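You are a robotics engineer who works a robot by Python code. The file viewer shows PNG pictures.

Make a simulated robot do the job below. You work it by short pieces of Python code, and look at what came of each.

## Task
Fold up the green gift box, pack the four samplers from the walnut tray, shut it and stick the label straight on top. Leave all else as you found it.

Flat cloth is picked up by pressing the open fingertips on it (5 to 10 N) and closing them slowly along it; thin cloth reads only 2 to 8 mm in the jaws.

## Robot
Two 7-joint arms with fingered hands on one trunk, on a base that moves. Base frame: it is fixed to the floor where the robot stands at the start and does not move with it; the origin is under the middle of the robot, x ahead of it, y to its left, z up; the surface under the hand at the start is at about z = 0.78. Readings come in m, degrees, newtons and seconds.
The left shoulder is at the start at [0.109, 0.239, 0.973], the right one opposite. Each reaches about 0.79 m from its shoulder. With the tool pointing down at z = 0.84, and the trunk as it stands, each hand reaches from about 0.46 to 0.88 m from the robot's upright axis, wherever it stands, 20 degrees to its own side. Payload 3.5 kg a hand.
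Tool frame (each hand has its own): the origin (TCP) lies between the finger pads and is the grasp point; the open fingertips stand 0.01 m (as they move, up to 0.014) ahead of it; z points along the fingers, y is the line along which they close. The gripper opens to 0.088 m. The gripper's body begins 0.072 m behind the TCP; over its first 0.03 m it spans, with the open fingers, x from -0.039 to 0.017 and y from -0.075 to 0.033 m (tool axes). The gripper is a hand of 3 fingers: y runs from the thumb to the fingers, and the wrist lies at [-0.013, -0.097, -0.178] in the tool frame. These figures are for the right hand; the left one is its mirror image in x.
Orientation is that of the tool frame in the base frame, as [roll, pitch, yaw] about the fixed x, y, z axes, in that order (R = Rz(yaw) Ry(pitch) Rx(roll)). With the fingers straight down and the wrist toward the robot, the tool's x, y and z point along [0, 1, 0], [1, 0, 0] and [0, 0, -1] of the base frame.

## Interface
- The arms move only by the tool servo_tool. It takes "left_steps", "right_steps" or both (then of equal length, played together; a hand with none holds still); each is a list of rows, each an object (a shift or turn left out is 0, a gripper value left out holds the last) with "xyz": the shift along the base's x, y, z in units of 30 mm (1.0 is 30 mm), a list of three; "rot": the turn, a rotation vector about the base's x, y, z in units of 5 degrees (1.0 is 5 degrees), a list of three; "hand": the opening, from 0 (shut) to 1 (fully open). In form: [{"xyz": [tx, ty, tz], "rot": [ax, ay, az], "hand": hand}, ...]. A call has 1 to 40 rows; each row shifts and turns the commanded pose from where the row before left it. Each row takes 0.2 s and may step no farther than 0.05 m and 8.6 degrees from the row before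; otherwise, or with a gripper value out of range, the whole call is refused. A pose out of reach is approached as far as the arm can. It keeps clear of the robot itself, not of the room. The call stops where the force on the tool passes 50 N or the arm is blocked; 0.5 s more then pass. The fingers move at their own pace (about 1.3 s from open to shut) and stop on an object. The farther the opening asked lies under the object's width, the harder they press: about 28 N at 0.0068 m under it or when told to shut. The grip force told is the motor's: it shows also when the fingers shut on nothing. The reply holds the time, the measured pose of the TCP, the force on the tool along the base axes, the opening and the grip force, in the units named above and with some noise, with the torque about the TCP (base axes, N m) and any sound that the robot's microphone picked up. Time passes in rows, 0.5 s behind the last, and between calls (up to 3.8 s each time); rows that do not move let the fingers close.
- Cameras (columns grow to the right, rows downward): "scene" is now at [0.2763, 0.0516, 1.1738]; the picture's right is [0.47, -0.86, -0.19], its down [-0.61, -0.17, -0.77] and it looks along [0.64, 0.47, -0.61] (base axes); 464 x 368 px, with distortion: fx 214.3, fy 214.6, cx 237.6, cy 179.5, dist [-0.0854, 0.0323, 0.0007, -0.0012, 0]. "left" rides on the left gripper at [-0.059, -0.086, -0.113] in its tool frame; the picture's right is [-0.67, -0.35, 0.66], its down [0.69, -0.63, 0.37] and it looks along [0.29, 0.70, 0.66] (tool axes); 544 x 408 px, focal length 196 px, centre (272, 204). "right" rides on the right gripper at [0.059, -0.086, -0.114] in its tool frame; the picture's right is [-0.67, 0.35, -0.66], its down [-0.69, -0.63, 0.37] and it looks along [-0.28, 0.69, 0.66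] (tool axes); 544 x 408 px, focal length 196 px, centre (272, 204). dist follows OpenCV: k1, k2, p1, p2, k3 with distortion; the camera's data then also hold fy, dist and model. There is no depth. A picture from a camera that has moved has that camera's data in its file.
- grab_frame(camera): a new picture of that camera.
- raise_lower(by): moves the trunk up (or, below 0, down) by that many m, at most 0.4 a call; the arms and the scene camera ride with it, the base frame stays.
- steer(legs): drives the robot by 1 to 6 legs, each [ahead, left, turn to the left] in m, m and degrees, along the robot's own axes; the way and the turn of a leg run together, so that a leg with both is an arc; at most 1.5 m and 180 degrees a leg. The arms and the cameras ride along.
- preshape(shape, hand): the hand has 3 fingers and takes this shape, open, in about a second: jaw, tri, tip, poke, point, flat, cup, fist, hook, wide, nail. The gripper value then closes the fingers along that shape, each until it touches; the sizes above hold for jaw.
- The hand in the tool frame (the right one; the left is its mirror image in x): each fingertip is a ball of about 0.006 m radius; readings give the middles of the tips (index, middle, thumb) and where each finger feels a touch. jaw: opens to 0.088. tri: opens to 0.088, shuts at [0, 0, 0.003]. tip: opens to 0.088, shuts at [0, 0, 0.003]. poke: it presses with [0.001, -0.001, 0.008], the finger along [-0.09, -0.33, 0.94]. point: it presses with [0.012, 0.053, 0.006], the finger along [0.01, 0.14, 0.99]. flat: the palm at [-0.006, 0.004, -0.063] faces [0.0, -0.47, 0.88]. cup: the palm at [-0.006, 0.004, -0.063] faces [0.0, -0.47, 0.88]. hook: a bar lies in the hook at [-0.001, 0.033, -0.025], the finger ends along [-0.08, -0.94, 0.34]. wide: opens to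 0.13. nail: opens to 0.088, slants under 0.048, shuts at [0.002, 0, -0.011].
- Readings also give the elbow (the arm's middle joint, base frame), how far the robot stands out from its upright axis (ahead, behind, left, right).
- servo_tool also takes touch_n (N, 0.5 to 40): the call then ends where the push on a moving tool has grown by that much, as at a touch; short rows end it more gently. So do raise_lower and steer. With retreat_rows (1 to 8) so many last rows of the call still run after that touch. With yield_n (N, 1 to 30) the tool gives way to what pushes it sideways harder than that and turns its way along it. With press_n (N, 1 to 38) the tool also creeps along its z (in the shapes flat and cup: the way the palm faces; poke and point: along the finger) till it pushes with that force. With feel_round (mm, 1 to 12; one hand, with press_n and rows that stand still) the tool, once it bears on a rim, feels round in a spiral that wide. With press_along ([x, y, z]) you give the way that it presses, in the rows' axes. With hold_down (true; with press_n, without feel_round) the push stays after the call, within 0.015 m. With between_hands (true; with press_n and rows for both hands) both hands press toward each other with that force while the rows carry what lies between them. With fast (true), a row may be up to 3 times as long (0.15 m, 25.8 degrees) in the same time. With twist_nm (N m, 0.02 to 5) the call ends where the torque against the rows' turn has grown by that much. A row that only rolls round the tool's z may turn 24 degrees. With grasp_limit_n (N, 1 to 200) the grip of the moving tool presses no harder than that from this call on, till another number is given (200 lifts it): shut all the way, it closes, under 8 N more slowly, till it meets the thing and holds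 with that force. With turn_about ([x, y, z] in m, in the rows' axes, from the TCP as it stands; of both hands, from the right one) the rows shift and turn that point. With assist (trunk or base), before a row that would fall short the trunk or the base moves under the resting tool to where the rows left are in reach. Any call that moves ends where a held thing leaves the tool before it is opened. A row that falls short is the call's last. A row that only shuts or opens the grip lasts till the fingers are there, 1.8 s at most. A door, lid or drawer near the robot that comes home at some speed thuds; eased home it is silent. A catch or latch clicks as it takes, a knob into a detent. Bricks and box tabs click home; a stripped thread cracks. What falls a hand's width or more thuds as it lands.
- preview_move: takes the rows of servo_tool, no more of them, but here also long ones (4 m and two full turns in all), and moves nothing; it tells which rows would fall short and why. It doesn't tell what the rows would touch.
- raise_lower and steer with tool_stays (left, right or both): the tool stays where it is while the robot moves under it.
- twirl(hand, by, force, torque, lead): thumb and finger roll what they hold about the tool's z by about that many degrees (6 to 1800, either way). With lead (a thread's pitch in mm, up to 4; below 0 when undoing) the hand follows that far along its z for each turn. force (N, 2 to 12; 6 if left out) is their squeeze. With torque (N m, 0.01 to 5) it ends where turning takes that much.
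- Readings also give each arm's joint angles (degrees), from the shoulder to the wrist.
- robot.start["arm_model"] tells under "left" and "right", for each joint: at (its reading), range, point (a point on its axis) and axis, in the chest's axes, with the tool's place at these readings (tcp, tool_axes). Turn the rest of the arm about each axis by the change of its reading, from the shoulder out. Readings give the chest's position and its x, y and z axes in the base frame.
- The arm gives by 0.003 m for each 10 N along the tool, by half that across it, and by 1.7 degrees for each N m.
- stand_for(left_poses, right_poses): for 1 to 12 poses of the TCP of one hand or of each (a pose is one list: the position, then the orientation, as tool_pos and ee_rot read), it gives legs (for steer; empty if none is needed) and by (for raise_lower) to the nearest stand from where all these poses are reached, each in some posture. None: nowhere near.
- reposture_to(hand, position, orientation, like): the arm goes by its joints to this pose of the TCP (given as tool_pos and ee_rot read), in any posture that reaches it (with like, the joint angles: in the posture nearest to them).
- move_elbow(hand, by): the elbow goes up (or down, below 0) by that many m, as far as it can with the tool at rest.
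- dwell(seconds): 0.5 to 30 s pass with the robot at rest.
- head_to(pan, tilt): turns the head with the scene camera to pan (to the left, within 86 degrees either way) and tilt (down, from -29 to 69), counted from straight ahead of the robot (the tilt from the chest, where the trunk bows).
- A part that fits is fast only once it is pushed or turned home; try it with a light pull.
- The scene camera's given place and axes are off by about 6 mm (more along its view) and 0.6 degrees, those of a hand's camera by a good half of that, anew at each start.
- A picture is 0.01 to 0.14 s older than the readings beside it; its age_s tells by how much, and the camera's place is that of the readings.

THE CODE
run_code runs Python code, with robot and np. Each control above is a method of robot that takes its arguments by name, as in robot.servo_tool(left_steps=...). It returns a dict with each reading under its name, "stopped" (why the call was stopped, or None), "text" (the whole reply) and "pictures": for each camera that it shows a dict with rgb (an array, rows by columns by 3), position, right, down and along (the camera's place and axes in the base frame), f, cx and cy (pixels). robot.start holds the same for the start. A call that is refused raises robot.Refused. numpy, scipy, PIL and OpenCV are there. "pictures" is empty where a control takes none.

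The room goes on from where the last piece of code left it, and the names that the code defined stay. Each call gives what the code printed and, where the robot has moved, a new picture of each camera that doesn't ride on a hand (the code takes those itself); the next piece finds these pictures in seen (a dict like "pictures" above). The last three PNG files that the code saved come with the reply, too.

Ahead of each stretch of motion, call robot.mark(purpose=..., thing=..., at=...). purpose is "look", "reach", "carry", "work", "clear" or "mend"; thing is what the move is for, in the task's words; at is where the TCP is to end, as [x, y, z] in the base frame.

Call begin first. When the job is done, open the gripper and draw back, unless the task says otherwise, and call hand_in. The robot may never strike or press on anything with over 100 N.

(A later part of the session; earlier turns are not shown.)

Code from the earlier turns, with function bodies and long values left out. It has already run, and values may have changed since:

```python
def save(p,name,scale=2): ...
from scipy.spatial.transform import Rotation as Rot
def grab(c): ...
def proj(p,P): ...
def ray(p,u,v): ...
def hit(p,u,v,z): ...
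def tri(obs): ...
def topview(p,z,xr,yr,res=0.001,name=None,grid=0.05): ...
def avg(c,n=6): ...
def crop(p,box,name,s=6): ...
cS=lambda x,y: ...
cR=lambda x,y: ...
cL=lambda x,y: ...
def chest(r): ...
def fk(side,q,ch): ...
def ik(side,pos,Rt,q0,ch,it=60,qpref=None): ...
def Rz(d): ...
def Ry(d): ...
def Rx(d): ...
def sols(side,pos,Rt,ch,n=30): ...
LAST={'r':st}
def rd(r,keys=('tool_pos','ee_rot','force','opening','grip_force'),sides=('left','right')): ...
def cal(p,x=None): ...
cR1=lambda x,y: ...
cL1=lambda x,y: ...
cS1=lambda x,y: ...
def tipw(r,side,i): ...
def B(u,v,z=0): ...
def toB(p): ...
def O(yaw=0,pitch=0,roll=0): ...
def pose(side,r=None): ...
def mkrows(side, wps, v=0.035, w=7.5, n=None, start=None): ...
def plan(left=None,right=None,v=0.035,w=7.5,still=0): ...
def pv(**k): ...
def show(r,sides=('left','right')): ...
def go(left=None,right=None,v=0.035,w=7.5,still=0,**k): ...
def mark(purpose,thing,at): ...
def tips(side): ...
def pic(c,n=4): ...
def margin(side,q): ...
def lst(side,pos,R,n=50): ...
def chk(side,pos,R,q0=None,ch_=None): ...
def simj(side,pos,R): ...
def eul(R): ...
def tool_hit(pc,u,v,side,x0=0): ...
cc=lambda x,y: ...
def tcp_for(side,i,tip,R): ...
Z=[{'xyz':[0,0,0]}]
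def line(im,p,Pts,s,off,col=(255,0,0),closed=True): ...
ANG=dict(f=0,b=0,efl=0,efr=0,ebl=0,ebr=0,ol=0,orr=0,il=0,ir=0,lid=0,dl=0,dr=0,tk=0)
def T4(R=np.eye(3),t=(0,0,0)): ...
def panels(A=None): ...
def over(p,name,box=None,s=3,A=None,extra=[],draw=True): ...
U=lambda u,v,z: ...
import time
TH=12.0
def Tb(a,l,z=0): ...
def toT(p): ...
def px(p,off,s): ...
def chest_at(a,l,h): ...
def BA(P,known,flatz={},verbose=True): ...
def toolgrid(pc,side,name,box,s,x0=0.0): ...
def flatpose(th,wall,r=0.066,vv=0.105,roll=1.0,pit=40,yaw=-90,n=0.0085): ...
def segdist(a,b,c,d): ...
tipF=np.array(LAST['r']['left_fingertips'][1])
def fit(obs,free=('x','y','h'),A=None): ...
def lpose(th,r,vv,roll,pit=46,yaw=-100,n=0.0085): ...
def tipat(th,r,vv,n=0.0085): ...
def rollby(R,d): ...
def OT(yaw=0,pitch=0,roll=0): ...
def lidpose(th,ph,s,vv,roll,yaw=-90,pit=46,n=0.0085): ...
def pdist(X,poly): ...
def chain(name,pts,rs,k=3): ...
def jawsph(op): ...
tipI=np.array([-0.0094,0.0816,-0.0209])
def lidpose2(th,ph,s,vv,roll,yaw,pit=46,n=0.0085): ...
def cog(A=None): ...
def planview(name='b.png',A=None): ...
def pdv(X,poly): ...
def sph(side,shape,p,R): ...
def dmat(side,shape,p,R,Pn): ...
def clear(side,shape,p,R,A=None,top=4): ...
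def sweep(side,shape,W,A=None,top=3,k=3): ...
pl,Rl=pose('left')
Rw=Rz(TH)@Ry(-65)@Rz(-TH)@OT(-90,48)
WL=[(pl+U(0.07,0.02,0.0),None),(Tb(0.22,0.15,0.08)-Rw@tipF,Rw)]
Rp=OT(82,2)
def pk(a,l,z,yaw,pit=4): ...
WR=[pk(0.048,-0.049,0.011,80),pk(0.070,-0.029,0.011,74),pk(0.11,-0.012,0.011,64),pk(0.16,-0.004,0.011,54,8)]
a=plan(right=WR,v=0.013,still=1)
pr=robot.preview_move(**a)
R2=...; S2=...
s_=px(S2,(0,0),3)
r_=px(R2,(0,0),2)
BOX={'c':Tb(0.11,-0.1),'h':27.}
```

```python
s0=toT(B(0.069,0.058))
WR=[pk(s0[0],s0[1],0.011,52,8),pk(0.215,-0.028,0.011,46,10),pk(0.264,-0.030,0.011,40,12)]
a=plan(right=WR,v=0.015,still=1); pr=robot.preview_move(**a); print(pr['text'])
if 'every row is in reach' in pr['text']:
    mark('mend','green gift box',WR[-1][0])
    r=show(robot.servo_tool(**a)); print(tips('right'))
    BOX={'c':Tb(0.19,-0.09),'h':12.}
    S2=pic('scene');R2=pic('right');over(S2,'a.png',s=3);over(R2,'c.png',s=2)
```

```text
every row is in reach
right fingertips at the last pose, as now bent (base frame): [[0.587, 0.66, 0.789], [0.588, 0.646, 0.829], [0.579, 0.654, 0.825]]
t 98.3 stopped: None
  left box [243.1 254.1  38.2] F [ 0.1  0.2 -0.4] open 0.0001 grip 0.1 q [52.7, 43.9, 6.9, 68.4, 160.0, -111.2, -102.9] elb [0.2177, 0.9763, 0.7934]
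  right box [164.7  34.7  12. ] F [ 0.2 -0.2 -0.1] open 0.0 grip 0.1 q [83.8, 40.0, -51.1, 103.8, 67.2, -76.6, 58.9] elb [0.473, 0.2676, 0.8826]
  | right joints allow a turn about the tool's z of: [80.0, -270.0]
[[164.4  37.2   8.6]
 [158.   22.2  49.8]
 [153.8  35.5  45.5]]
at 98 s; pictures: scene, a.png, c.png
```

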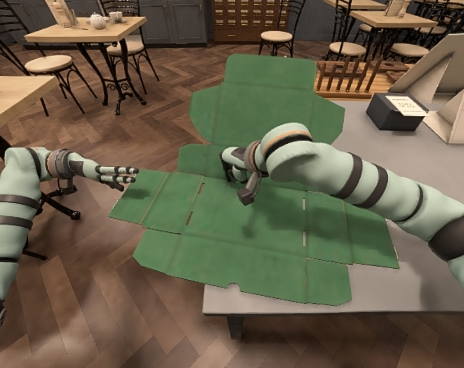

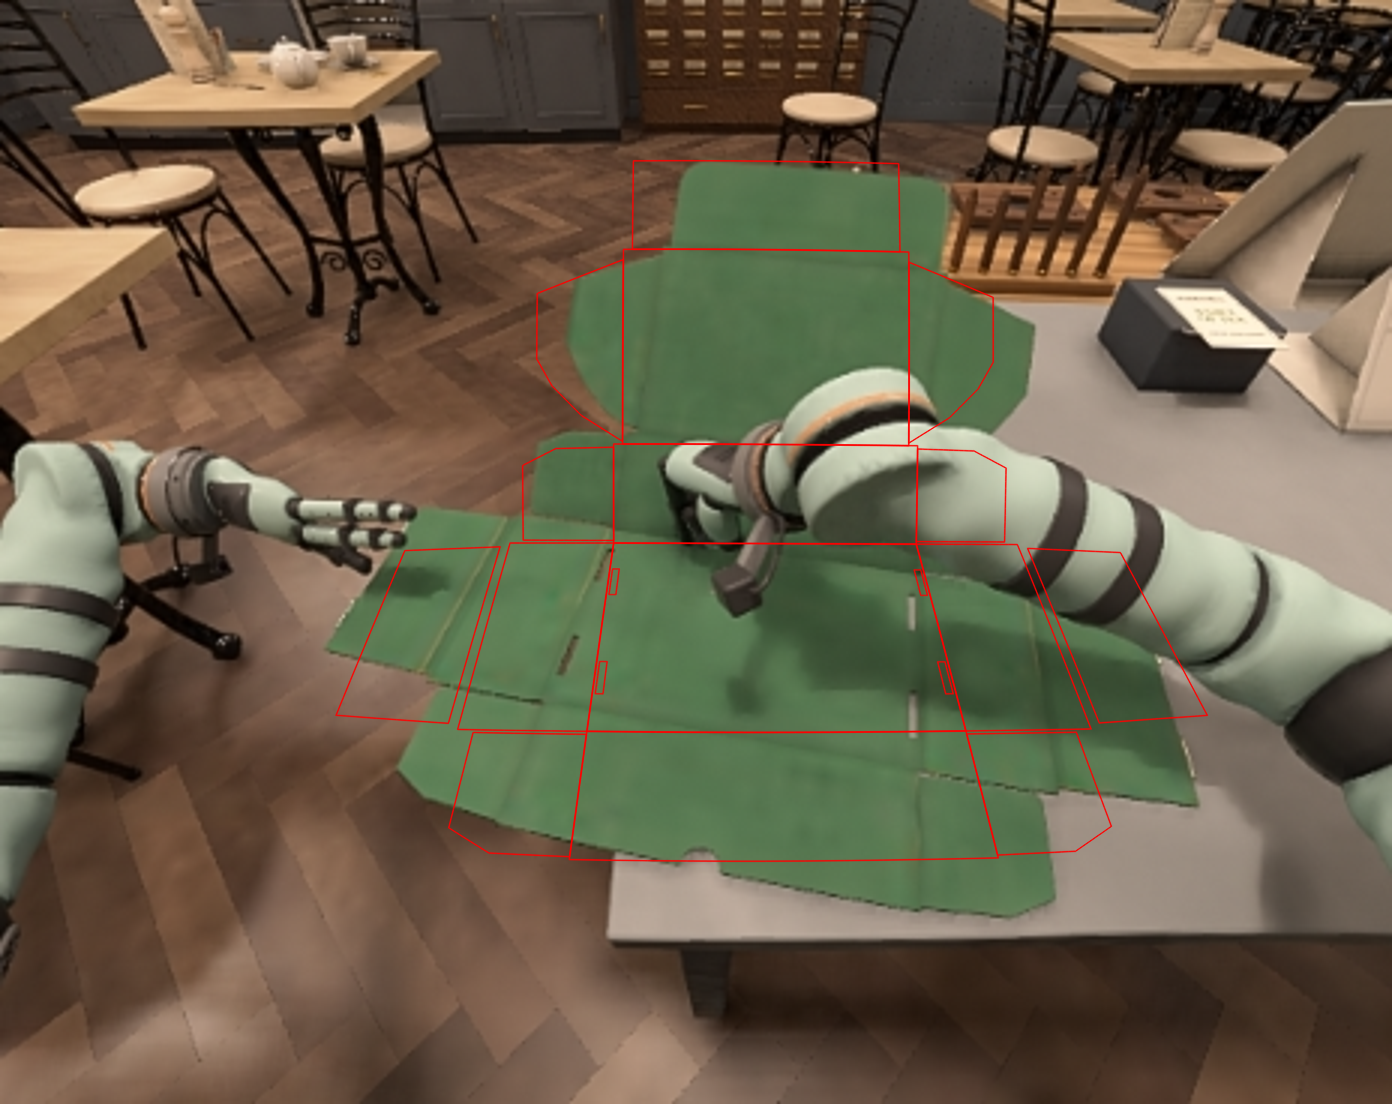

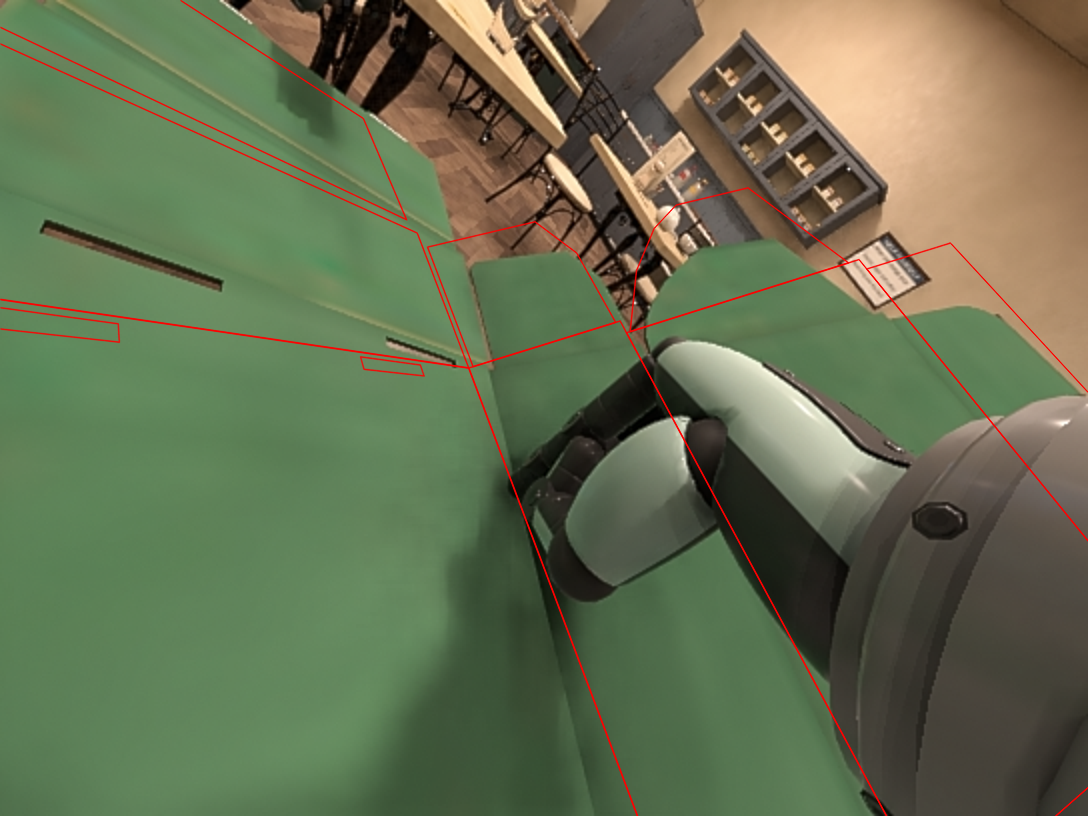

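```python
s_=px(S2,(0,0),3); r_=px(R2,(0,0),2)
BOX={'c':Tb(0.18,-0.075),'h':1.}
fit([s_(543,703,'base',1),s_(615,526,'base',2),s_(920,774,'base',0),s_(327,650,'il',1),s_(1198,805,'ir',1),s_(919,910,'f',1),s_(1056,899,'efr',2),s_(397,768,'efl',2),
     s_(642,433,'lid',3),s_(575,281,'dl',4),s_(1036,325,'dr',4),s_(538,442,'ebl',2),s_(800,169,'tk',(1,2)),
     r_(493,369,'base',2),r_(567,251,'ebl',2),r_(776,240,'dl',4),r_(432,160,'il',2)],free=('x','y','h','b','lid','tk'))
print(toT(BOX['c']),tips('right'),toT(cog()[0]))
ch=chest(LAST['r'])
def wallpt(th,r,vv,n=0.0085,s=1):
    t=np.radians(th); return B(s*(0.078+r*np.cos(t)+n*np.sin(t)),vv,0.0028+r*np.sin(t)-n*np.cos(t)),U(-s*np.sin(t),0,np.cos(t))
def place(R,pt,nin):
    ex=max(0,(R@(tipI-tipF))@nin); return pt-R@tipF-nin*ex
from scipy.optimize import minimize
def optpose(side,shape,posf,R0,q0,A,wR=1.0,minclr=6,extra=None,okn=('TIP',)):
    Pn=panels(A); e0,e1=Pn['il'][1],Pn['il'][2]
    def cost(x,ret=False):
        R=Rot.from_rotvec(x).as_matrix()@R0; p=posf(R); q,e=ik(side,p,R,q0,ch,25)
        nm,out=dmat(side,shape,p,R,Pn); m=np.array([not(n in('midTIP','idxTIP')) for n in nm]); near=np.array([n in('mid0','idx0') for n in nm])
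        c=wR*(x@x)+e*300+max(0,25-margin(side,q))**2*0.002
        for k,d in out.items(): c+=0.01*(np.maximum(0,np.where(near,minclr*0.6,minclr*1.5)-d)[m]**2).sum()
        P_=fk(side,q,ch)[2]; c+=0.002*max(0,75-1000*segdist(P_[4],P_[5],e0,e1))**2
        if extra: c+=extra(p,R)
        return (p,R,q,e) if ret else c
    s=minimize(cost,np.zeros(3),method='Nelder-Mead',options=dict(maxfev=70,initial_simplex=np.vstack([np.zeros(3),np.eye(3)*0.12]),xatol=0.01,fatol=0.003))
    return cost(s.x,True)+(s.fun,)
def lidang(th): return min(0,138-th)
def trybk(vv):
    R=Rz(BOX['h'])@Ry(-50)@Rz(-BOX['h'])@O(-90,50); q=np.array([66,28,2,55,138,-101,-98.]); out=[]
    for th in [45,60,75,90,105,120,135,150,165]:
        pt,nin=wallpt(th,0.067,vv); A={'b':th,'lid':lidang(th),'tk':0}
        p,R,q,e,c=optpose('left','flat',lambda R:place(R,pt,nin),R,q,A); out.append((th,p,R))
        print(th,np.round(q).astype(int),round(e,3),round(c,2),'blade',np.round(Rz(BOX['h']).T@R@[0,.8,.6],2),'palm',np.round(Rz(BOX['h']).T@R@[0,-.6,.8],2),clear('left','flat',p,R,A,5))
    return out
t0=time.time();BK=trybk(0.055);print(time.time()-t0)
```

```text
{'x': 518.3, 'y': 603.3, 'h': 1.2, 'b': 45.0, 'lid': -2.1, 'tk': -2.4} res [0.3 0.7 0.6 0.2 0.4 0.6 1.2 0.7 2.1 0.6 0.6 0.6 0.  0.7 1.2 1.1 1.6]
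[ 0.1845 -0.0726  0.    ] [[70.8 57.3  8.6]
 [71.4 41.1 49.8]
 [61.9 51.3 45.5]] [ 0.2459 -0.0844  0.0445]
45 [  90   21    1   12  137 -109 -120] 0.003 7.28 blade [-0.05 -1.    0.08] palm [ 0.82 -0.09 -0.56] thbTIP-table:-4 mid1-b:2 mid0-b:2 midTIP-b:3 mid1-ebl:3
60 [  91   21    0   11  138 -114 -110] 0.0 2.75 blade [-0.09 -0.99  0.07] palm [ 0.74 -0.12 -0.67] idxTIP-b:2 idx0-b:3 idx1-b:4 midTIP-b:5 mid0-b:5
75 [  88   22    1   23  139 -117 -114] 0.0 0.37 blade [-0.17 -0.99  0.01] palm [ 0.86 -0.15 -0.49] idxTIP-b:3 idx0-b:3 midTIP-b:5 idx1-b:5 mid0-b:6
90 [  88   22    1   27  140 -121 -115] 0.0 0.03 blade [-0.25 -0.97 -0.07] palm [ 0.9  -0.2  -0.38] idxTIP-b:3 idx0-b:5 midTIP-b:6 mid0-b:8 thbTIP-b:9
105 [  88   23   -2   33  140 -126 -113] 0.0 0.03 blade [-0.32 -0.93 -0.19] palm [ 0.91 -0.25 -0.34] idxTIP-b:3 idx0-b:6 midTIP-b:8 thbTIP-b:9 midTIP-lid:11
120 [  88   23   -5   40  140 -131 -109] 0.0 0.04 blade [-0.38 -0.87 -0.33] palm [ 0.91 -0.28 -0.31] idxTIP-b:3 idx0-b:8 midTIP-b:9 thbTIP-b:10 thbTIP-ebl:12
135 [  85   24   -7   48  141 -133 -105] 0.0 0.02 blade [-0.4  -0.83 -0.4 ] palm [ 0.91 -0.3  -0.3 ] idxTIP-b:3 idx0-b:9 thbTIP-b:9 thbTIP-ebl:10 midTIP-b:10
150 [  83   25  -10   57  140 -134 -101] 0.0 0.02 blade [-0.41 -0.77 -0.5 ] palm [ 0.91 -0.29 -0.3 ] idxTIP-b:3 thbTIP-b:9 idx0-b:10 thbTIP-ebl:10 midTIP-b:11
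165 [  82   26  -12   62  138 -135 -100] 0.0 0.01 blade [-0.41 -0.7  -0.58] palm [ 0.91 -0.29 -0.29] idxTIP-b:2 thbTIP-b:9 thbTIP-ebl:10 idx0-b:10 midTIP-b:11
6.546984910964966
at 98 s; pictures: none, as the robot has not moved
```

```python
Rh=OT(38,22); t=tcp_for('right',0,B(-0.04,0.045,0.035),Rh)
print(chk('right',t,Rh))
mark('reach','green gift box, base',t)
r=go(right=[(t,Rh)])
if not r['stopped']:
    r=show(robot.steer(legs=[[0.004,0.091,-11.2]])); print(r['robot x, y, heading'])
    ch=chest(r)
    BK=trybk(0.06)
    for yaw,pit in [(30,25),(40,22),(50,25),(45,30)]:
        Rh=O(yaw,pit); t=tcp_for('right',0,B(-0.053,0.045,0.009),Rh); print(yaw,pit,chk('right',t,Rh),clear('right','poke',t,Rh,{'b':165,'lid':-35},6))
    S2=pic('scene');R2=pic('right');over(S2,'a.png',s=3);over(R2,'c.png',s=2)
```

```text
q [ 72  35 -46 132  54 -98  80] m 12 err 0.000 elb [-0.08 -0.34  0.04]
t 99.6 stopped: None
  left box [ 49.7 287.   38.3] F [-0.1  0.6 -0.4] open 0.0001 grip 0.1 q [52.8, 43.9, 6.8, 68.2, 160.0, -111.3, -102.9] elb [0.218, 0.9751, 0.7954]
  right box [-38.8  40.3  36.4] F [ 0.6 -0.2  0.2] open 0.0 grip 0.2 q [76.5, 40.5, -51.4, 132.8, 53.5, -94.3, 85.3] elb [0.4567, 0.2541, 0.8497]
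  | right joints allow a turn about the tool's z of: [50.0, -300.0]
t 101.3 stopped: None
  left box [108.5 259.   39.1] F [-0.7  0.  -0.2] open 0.0001 grip 0.1 q [52.7, 43.9, 6.9, 68.3, 160.0, -111.2, -102.9] elb [0.299, 1.0124, 0.7938]
  right box [-28.6  36.1  36.5] F [-0.4 -0.2  1. ] open 0.0 grip 0.1 q [76.6, 40.4, -51.4, 132.7, 53.8, -94.4, 85.3] elb [0.3947, 0.2594, 0.851]
[-0.0069, 0.5942, 1.2]
45 [  87   26   -4   19  141 -117 -104] 0.0 0.6 blade [-0.27 -0.96 -0.  ] palm [ 0.7  -0.19 -0.68] midTIP-b:3 mid0-b:3 mid0-lid:5 mid1-b:5 mid1-lid:6
60 [  85   28   -7   29  141 -119  -92] 0.0 0.05 blade [-0.31 -0.95 -0.09] palm [ 0.66 -0.14 -0.74] idxTIP-b:3 idx0-b:4 midTIP-b:5 mid0-b:6 mid0-lid:8
75 [  85   29   -8   34  141 -122  -89] 0.0 0.03 blade [-0.37 -0.92 -0.16] palm [ 0.69 -0.15 -0.71] idxTIP-b:3 idx0-b:5 midTIP-b:7 thbTIP-b:9 thbTIP-ebl:9
90 [  81   31   -8   47  140 -121  -90] 0.0 0.02 blade [-0.38 -0.9  -0.23] palm [ 0.77 -0.16 -0.62] idxTIP-b:3 idx0-b:6 midTIP-b:8 thbTIP-ebl:9 thbTIP-b:9
105 [  80   31   -9   54  141 -123  -88] 0.0 0.02 blade [-0.41 -0.86 -0.29] palm [ 0.8  -0.18 -0.57] idxTIP-b:3 idx0-b:7 thbTIP-ebl:9 thbTIP-b:9 midTIP-b:10
120 [  78   33  -10   61  140 -123  -87] 0.0 0.02 blade [-0.43 -0.83 -0.37] palm [ 0.83 -0.19 -0.53] idxTIP-b:3 idx0-b:8 thbTIP-ebl:9 thbTIP-b:9 midTIP-b:10
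135 [  77   33  -11   67  140 -124  -86] 0.0 0.01 blade [-0.44 -0.78 -0.43] palm [ 0.85 -0.2  -0.49] idxTIP-b:3 thbTIP-ebl:9 thbTIP-b:9 idx0-b:9 midTIP-b:11
150 [  76   34  -13   72  139 -125  -84] 0.0 0.01 blade [-0.46 -0.73 -0.5 ] palm [ 0.85 -0.2  -0.48] idxTIP-b:3 thbTIP-ebl:9 thbTIP-b:9 idx0-b:10 idxTIP-lid:10
165 [  75   35  -15   76  137 -126  -83] 0.0 0.01 blade [-0.45 -0.68 -0.58] palm [ 0.87 -0.19 -0.46] idxTIP-b:2 thbTIP-ebl:9 idxTIP-lid:9 thbTIP-b:9 midTIP-b:10
30 25 q [  61   25  -49  135   39 -110   85] m 9 err 0.000 elb [-0.18 -0.29 -0.02] midroot-lid:-4 idxTIP-base:1 mid1-lid:2 idxTIP-table:3 idxroot-lid:6 palm-lid:6
40 22 q [ 65  33 -48 134  48 -97  77] m 10 err 0.000 elb [-0.16 -0.32  0.01] midroot-lid:-8 mid1-lid:-2 palm-lid:-0 flange-lid:0 idxTIP-base:1 wrist-tk:1
50 25 q [ 62  37 -45 133  49 -81  60] m 10 err 0.000 elb [-0.17 -0.35  0.01] wrist-tk:-8 midroot-lid:-7 flange-lid:-6 mid1-lid:-1 palm-lid:-0 wrist-lid:0
45 30 q [ 56  33 -44 135  38 -82  62] m 8 err 0.000 elb [-0.2  -0.34 -0.02] midroot-lid:-3 idxTIP-base:1 mid1-lid:3 idxTIP-table:3 palm-lid:7 idxroot-lid:10
at 101 s; pictures: scene, a.png, c.png
```

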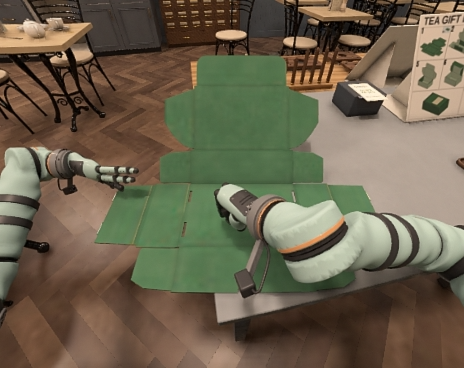

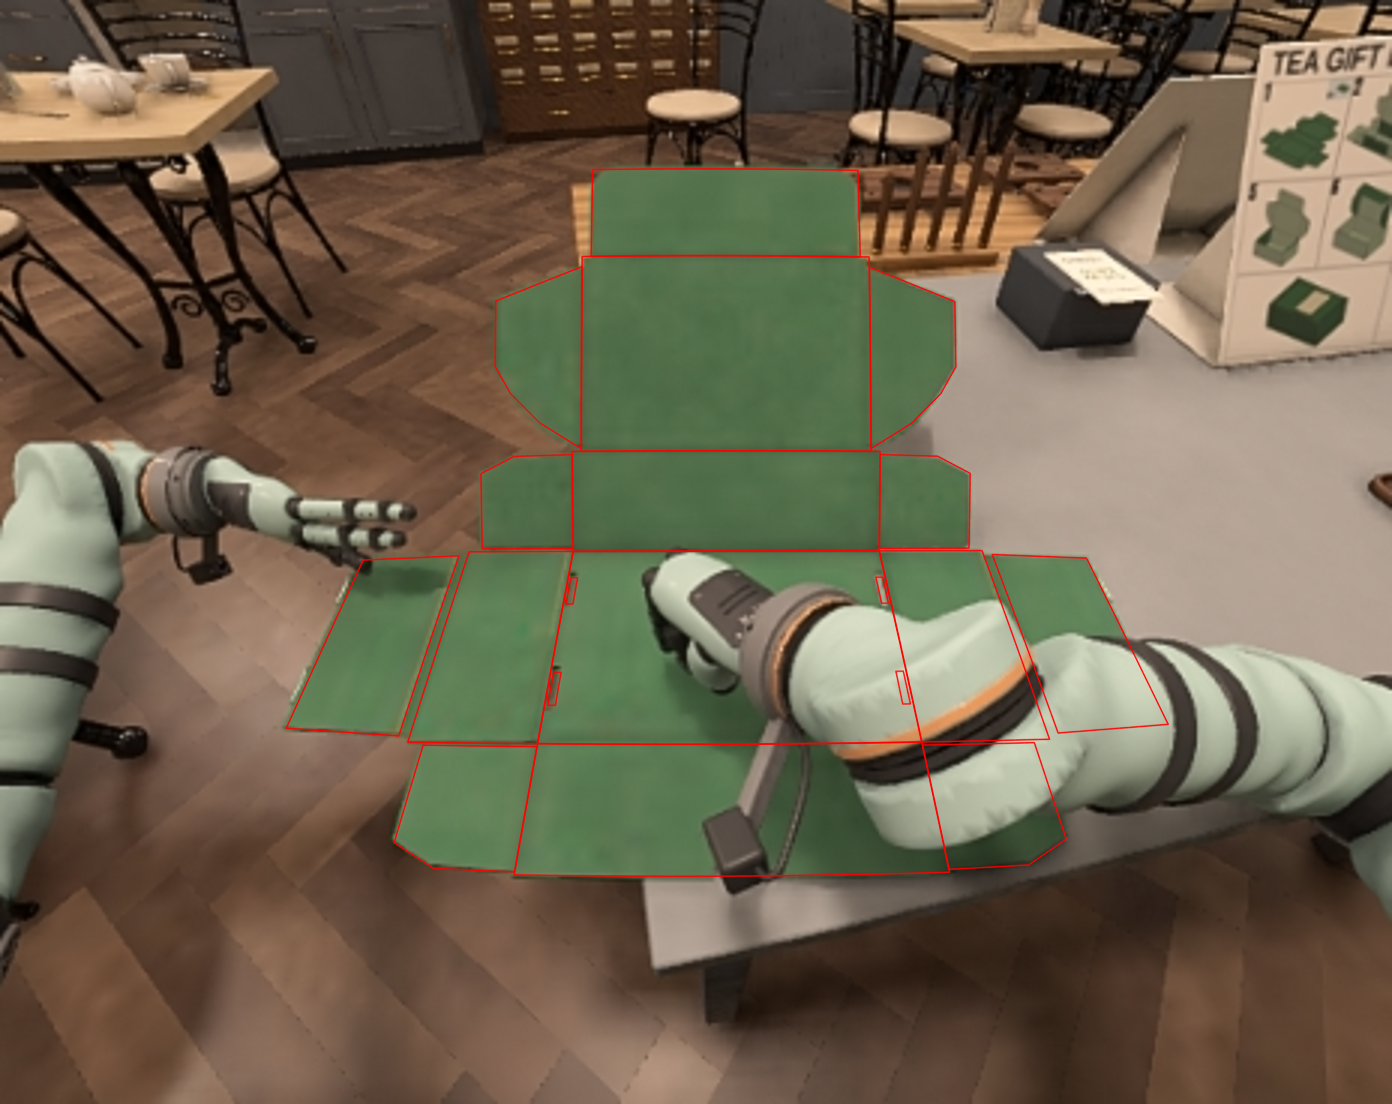

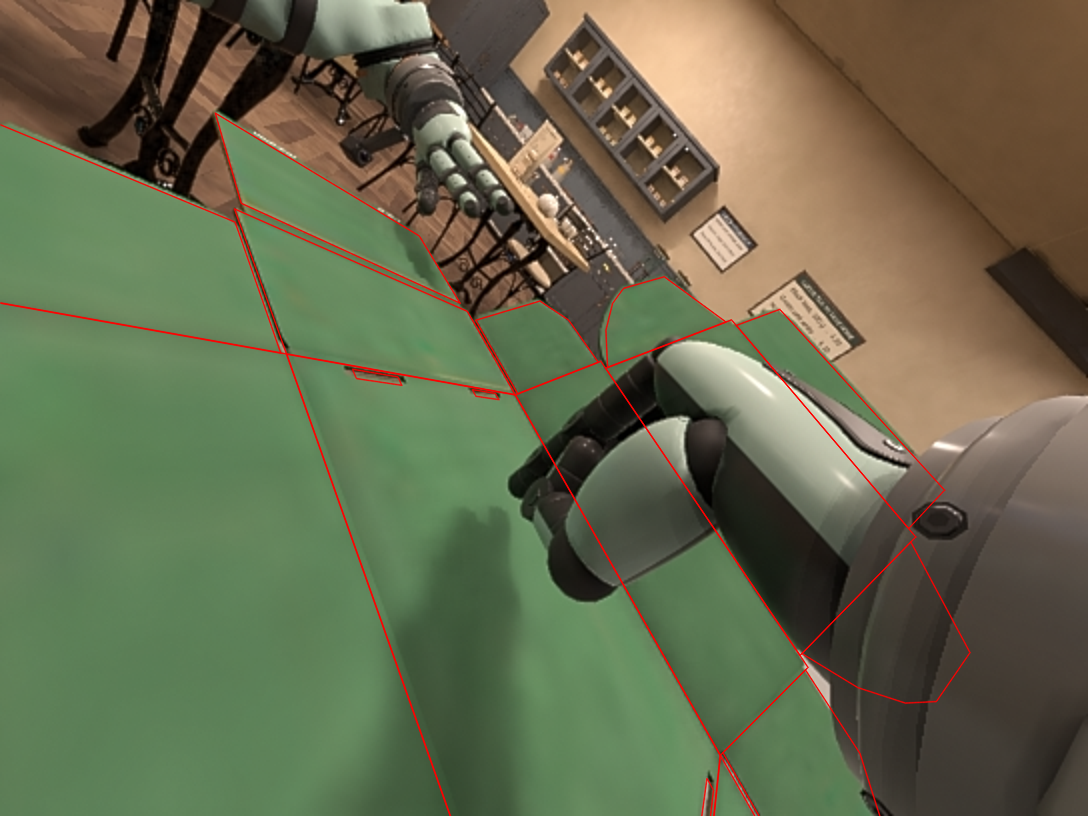

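```python
def smooth(BK):
    return BK
Rh=O(38,17); thold=tcp_for('right',0,B(-0.053,0.04,0.009),Rh)
sweep('right','poke',[(thold,Rh)],k=1)
R45=BK[0][2]; R60=BK[1][2]
Rpre=Rz(14)@R45
pt,nin=wallpt(45,0.067,0.06)
W0=[(B(0.10,0.225,0.062)-Rpre@tipF,Rpre),(B(0.143,0.205,0.035)-Rpre@tipF,Rpre),(B(0.143,0.14,0.037)-(Rz(7)@R45)@tipF,Rz(7)@R45),(place(R45,pt,nin)-nin*0.006,R45)]
sweep('left','flat',W0,top=4)
print(robot.preview_move(**plan(left=W0+[(p,R) for _,p,R in BK[1:]],v=0.03))['text'])
```

```text
0 1.0 [ 76  38 -55 133  56 -99  89] e0.000 elb [-0.01 -0.37  0.06] idxTIP-base:0 idxTIP-table:2 idx0-base:11
0 0.33 [  55   45    4   63  158 -111 -100] e0.000 elb [0.06 0.37 0.03] thb0-il:20 thbTIP-il:22 thb1-il:26 idx1-il:42
0 0.67 [  57   46    2   59  155 -109  -96] e0.000 elb [0.07 0.37 0.04] thb0-il:18 thbTIP-il:20 thb1-il:29 idx1-il:41
0 1.0 [  60   48   -1   55  153 -108  -93] e0.000 elb [0.08 0.37 0.05] thbTIP-il:18 thb0-il:18 thb1-il:34 midTIP-ebl:39
1 0.33 [  64   46   -2   49  152 -110  -95] e0.000 elb [0.09 0.35 0.06] thbTIP-il:19 thb0-il:20 midTIP-ebl:25 thb1-il:32
1 0.67 [  68   44   -3   41  151 -111  -98] e0.000 elb [0.11 0.34 0.06] midTIP-ebl:18 idxTIP-ebl:26 thbTIP-il:28 thb0-il:30
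1 1.0 [  74   41   -4   29  149 -114 -103] e0.000 elb [0.12 0.31 0.08] midTIP-ebl:23 idxTIP-ebl:29 mid0-ebl:31 idx0-ebl:38
2 0.33 [  76   39   -5   28  149 -114 -103] e0.000 elb [0.13 0.3  0.09] midTIP-ebl:17 idxTIP-ebl:19 mid0-ebl:19 idx0-ebl:23
2 0.67 [  79   37   -6   25  148 -115 -104] e0.000 elb [0.13 0.28 0.09] mid0-ebl:16 midTIP-ebl:16 idx0-ebl:18 idxTIP-ebl:18
2 1.0 [  83   35   -7   19  148 -117 -105] e0.000 elb [0.14 0.26 0.1 ] mid0-ebl:16 midTIP-ebl:16 mid1-ebl:17 idxTIP-ebl:18
3 0.33 [  84   32   -8   19  147 -116 -106] e0.000 elb [0.14 0.25 0.11] midTIP-b:13 mid0-ebl:14 midTIP-ebl:14 mid1-ebl:14
3 0.67 [  89   29   -9   11  146 -118 -109] e0.000 elb [0.15 0.22 0.12] midTIP-b:11 mid0-b:11 mid0-lid:13 mid1-ebl:13
3 1.0 [  90   27  -11   11  146 -116 -109] e0.003 elb [0.15 0.21 0.13] thbTIP-table:6 midTIP-b:8 mid0-b:9 mid0-lid:11
left hand would fall short: row 11 (row 11: the arm is stretched; short by 0.01 m and 1.0 degrees; another posture of the arm reaches the last pose; with assist the robot looks for a place from which the rows are in reach)
left fingertips at the last pose, as now bent (base frame): [[0.534, 0.682, 0.808], [0.536, 0.662, 0.814], [0.551, 0.724, 0.811]]
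at 101 s; pictures: scene
```

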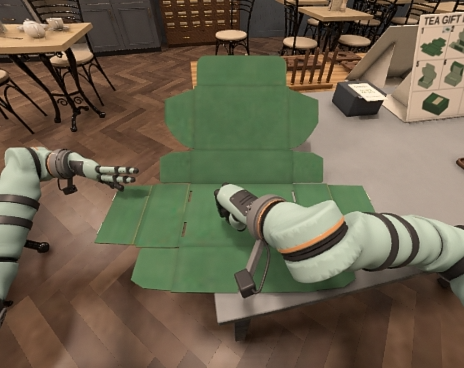

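```python
from scipy.spatial.transform import Slerp
SL=Slerp([t for t,_,_ in BK],Rot.from_matrix([R for _,_,R in BK]))
def bk(th,vv=0.058,dy=0,off=0,r=0.067):
    R=Rz(dy)@SL(np.clip(th,45,165)).as_matrix(); pt,nin=wallpt(th,r,vv); return place(R,pt,nin)-nin*off,R
W0=W0[:2]+[(B(0.140,0.14,0.040)-(Rz(9)@R45)@tipF,Rz(9)@R45),bk(45,0.08,7,0.003)]
W1=[bk(52,0.07,5),bk(60,0.06,3)]+[bk(t) for t in np.arange(67.5,136,7.5)]
pr=robot.preview_move(**plan(left=W0+W1,v=0.03));print(pr['text'])
if 'every row is in reach' in pr['text']:
    mark('reach','green gift box, back wall',W0[-1][0])
    r=go(left=W0,right=[(thold+[0,0,0.008],Rh)],v=0.025)
    if not r['stopped']:
        mark('work','green gift box, hold the base',thold)
        r=show(robot.servo_tool(right_steps=[{'xyz':[0,0,-0.1]}]*2+Z*2,press_n=15,press_along=[0,0,-1],hold_down=True)); print(tips('right'))
    if not r['stopped']:
        mark('work','green gift box, back wall',W1[-1][0])
        r=go(left=W1,v=0.008,w=7,still=2); print(tips('left'),tips('right'))
    A={'b':135,'lid':0}
    S2=pic('scene');R2=pic('right');L2=pic('left');over(S2,'a.png',s=3,A=A);over(R2,'c.png',s=2,A=A);over(L2,'b.png',s=2,A=A)
```

```text
every row is in reach
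left fingertips at the last pose, as now bent (base frame): [[0.558, 0.679, 0.832], [0.562, 0.66, 0.841], [0.571, 0.722, 0.827]]
t 104.2 stopped: None
  left box [183.2 134.2  -9.7] F [-0.3  0.1  0.2] open 0.0001 grip 0.2 q [72.5, 30.0, -2.9, 46.0, 137.5, -104.5, -96.5] elb [0.377, 0.919, 0.8249]
  right box [-53.7  37.3  21.2] F [-0.4  1.2  0. ] open 0.0 grip 0.0 q [77.4, 38.5, -53.7, 134.4, 59.3, -101.6, 89.8] elb [0.3958, 0.2715, 0.8488]
  | left joints allow a turn about the tool's z of: [130.0, -90.0]
  | right joints allow a turn about the tool's z of: [40.0, -310.0]
t 105.3 stopped: None
  left box [182.6 135.7 -11.6] F [ 1.   0.3 -0.4] open 0.0001 grip 0.0 q [72.7, 29.8, -2.9, 44.8, 137.4, -104.7, -97.2] elb [0.3766, 0.9202, 0.8288]
  right box [-53.9  38.6  10.3] F [ 1.4 -6.3 17.9] open 0.0 grip 0.1 q [75.0, 38.7, -54.6, 134.0, 55.1, -98.9, 88.0] elb [0.3911, 0.2694, 0.8414]
  | left_mean force: [0.3, 0.25, -0.08]
  | right_mean force: [1.53, -5.76, 18.59]
  | right_still pressing with: 15
  | right_touch: [[0.004, 0.0038, 0.0095], -, -]
  | right joints allow a turn about the tool's z of: [40.0, -300.0]
  | the right forearm leant on something, up to 34 N
  | hardest press of base, trunk or arm so far: 33 N
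[[-53.6  40.8   7.5]
 [-61.1  22.9  46.7]
 [-67.7  35.2  42.5]]
t 108.5 stopped: stopped in row 10 (right hand): the arm was blocked (forearm on something outside); the commanded pose is now the measured one
  left box [172.7 104.2  25.1] F [0.1 1.5 0.8] open 0.0806 grip 0.0 q [84.9, 29.5, -9.7, 38.7, 141.6, -120.8, -88.5] elb [0.4089, 0.8981, 0.8798]
  right box [-48.7  37.2  11.5] F [0.4 0.2 1.8] open 0.0 grip 0.1 q [77.4, 39.4, -55.5, 134.1, 56.2, -99.1, 89.5] elb [0.3956, 0.2706, 0.8493]
  | left joints allow a turn about the tool's z of: [130.0, -250.0]
  | the right forearm leant on something, up to 55 N
  | hardest press of base, trunk or arm so far: 55 N
  | stops so far: 1
  | stopped in row 10 (right hand): the arm was blocked (forearm on something outside); the commanded pose is now the measured one
[[101.3  69.6  54.9]
 [111.7  54.2  63.7]
 [105.7 112.7  40. ]] [[-50.1  38.3   9.1]
 [-55.8  21.5  48. ]
 [-62.7  32.   43.8]]
at 109 s; hardest press of base, trunk or arm so far: 55 N; pictures: scene, a.png, c.png, b.png
```

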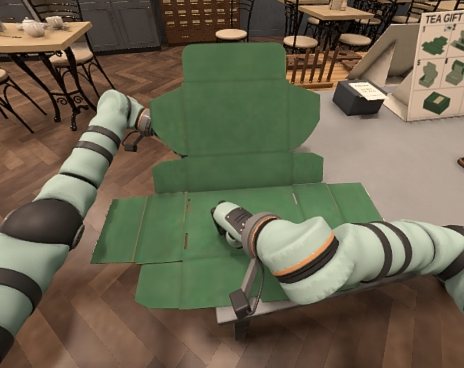

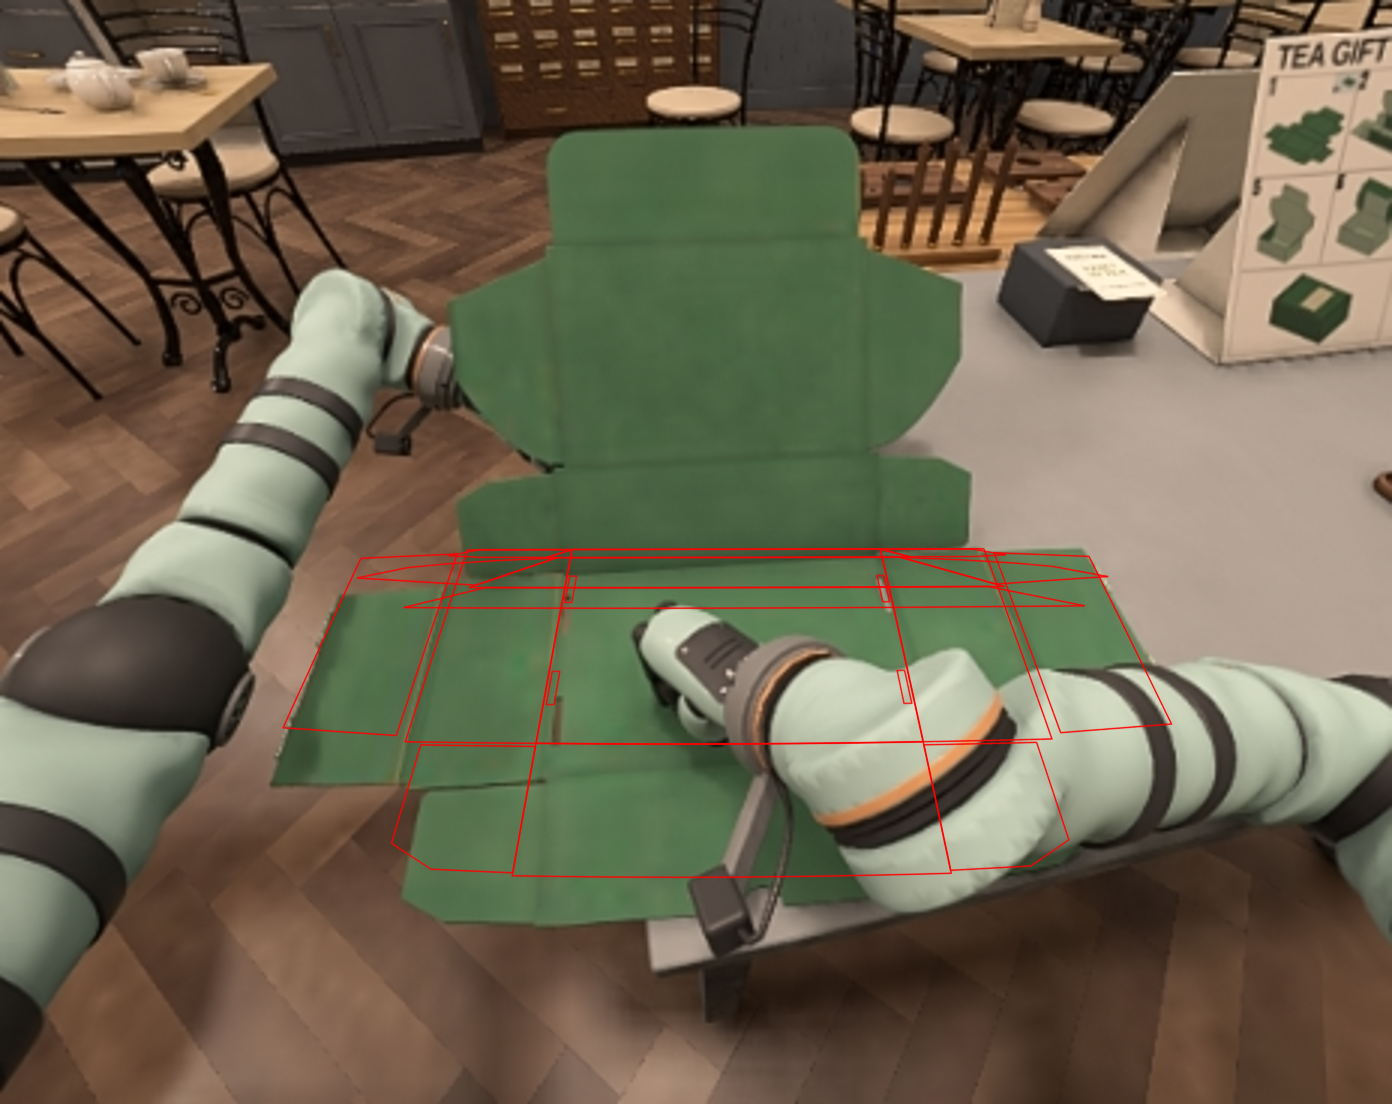

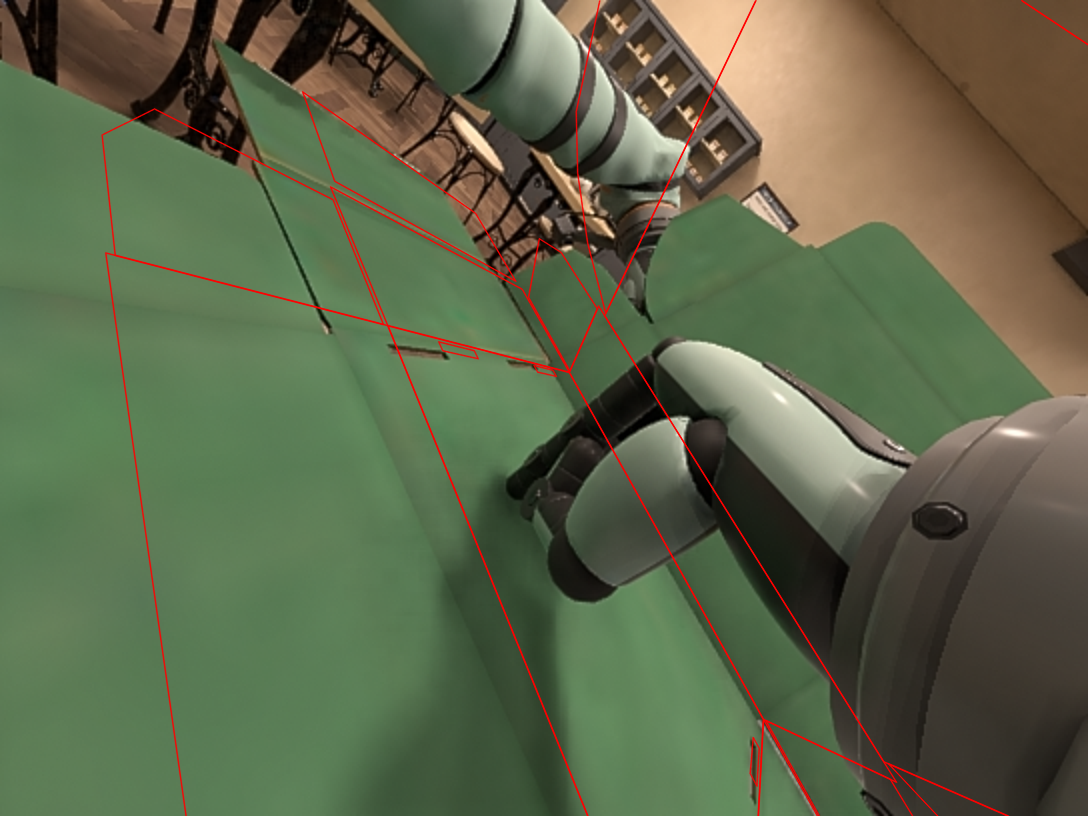

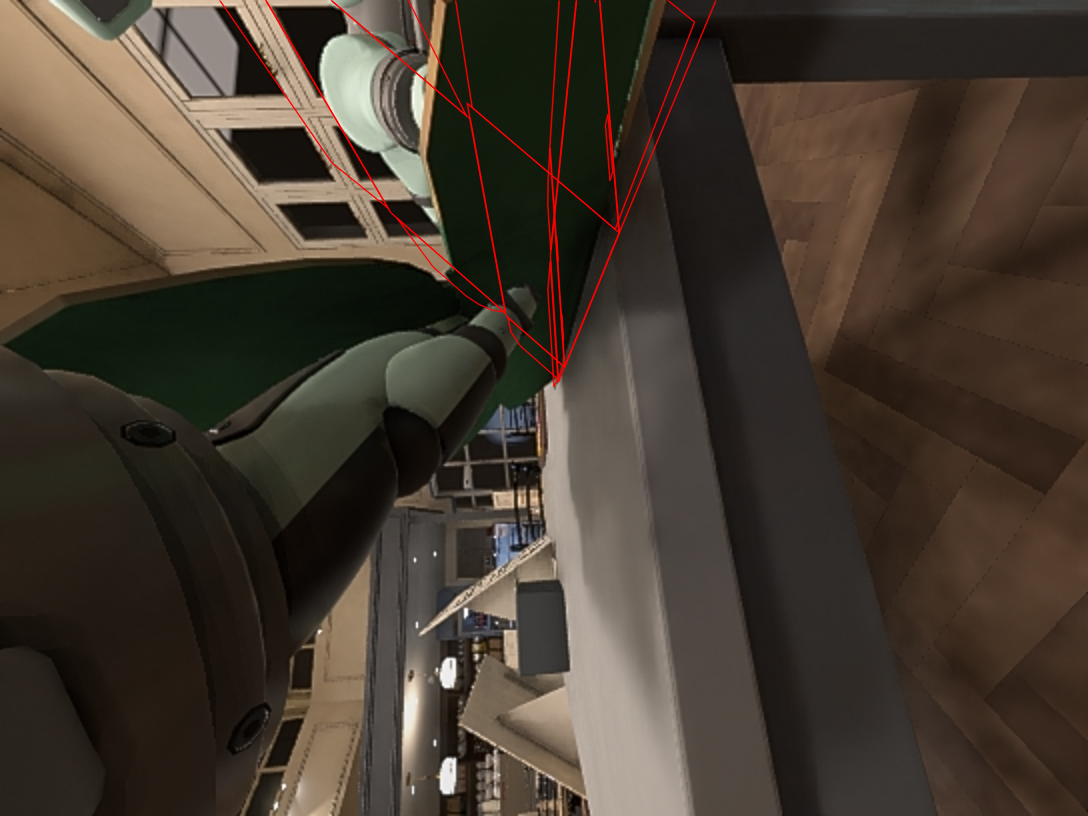

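```python
def bad(r): return bool(r['stopped']) or 'leant' in r['text']
mark('mend','right arm clear of the table',pose('right')[0])
r=show(robot.move_elbow(hand='right',by=0.06))
S2=pic('scene');R2=pic('right');over(S2,'a.png',s=3,draw=False);over(R2,'c.png',s=2,draw=False)
```

```text
t 109.6 stopped: None
  left box [171.7 104.6  25.2] F [-0.3 -0.7 -0.5] open 0.0806 grip 0.0 q [84.8, 29.5, -9.7, 38.6, 141.6, -120.8, -88.5] elb [0.4089, 0.8981, 0.8798]
  right box [-50.7  36.6  12.6] F [ 0.3 -0.8  0.1] open 0.0 grip 0.2 q [88.1, 45.2, -66.5, 134.5, 54.7, -91.8, 97.9] elb [0.4143, 0.2545, 0.9013]
  | hardest press of base, trunk or arm so far: 55 N
  | stops so far: 1
at 110 s; hardest press of base, trunk or arm so far: 55 N; pictures: scene, a.png, c.png
```

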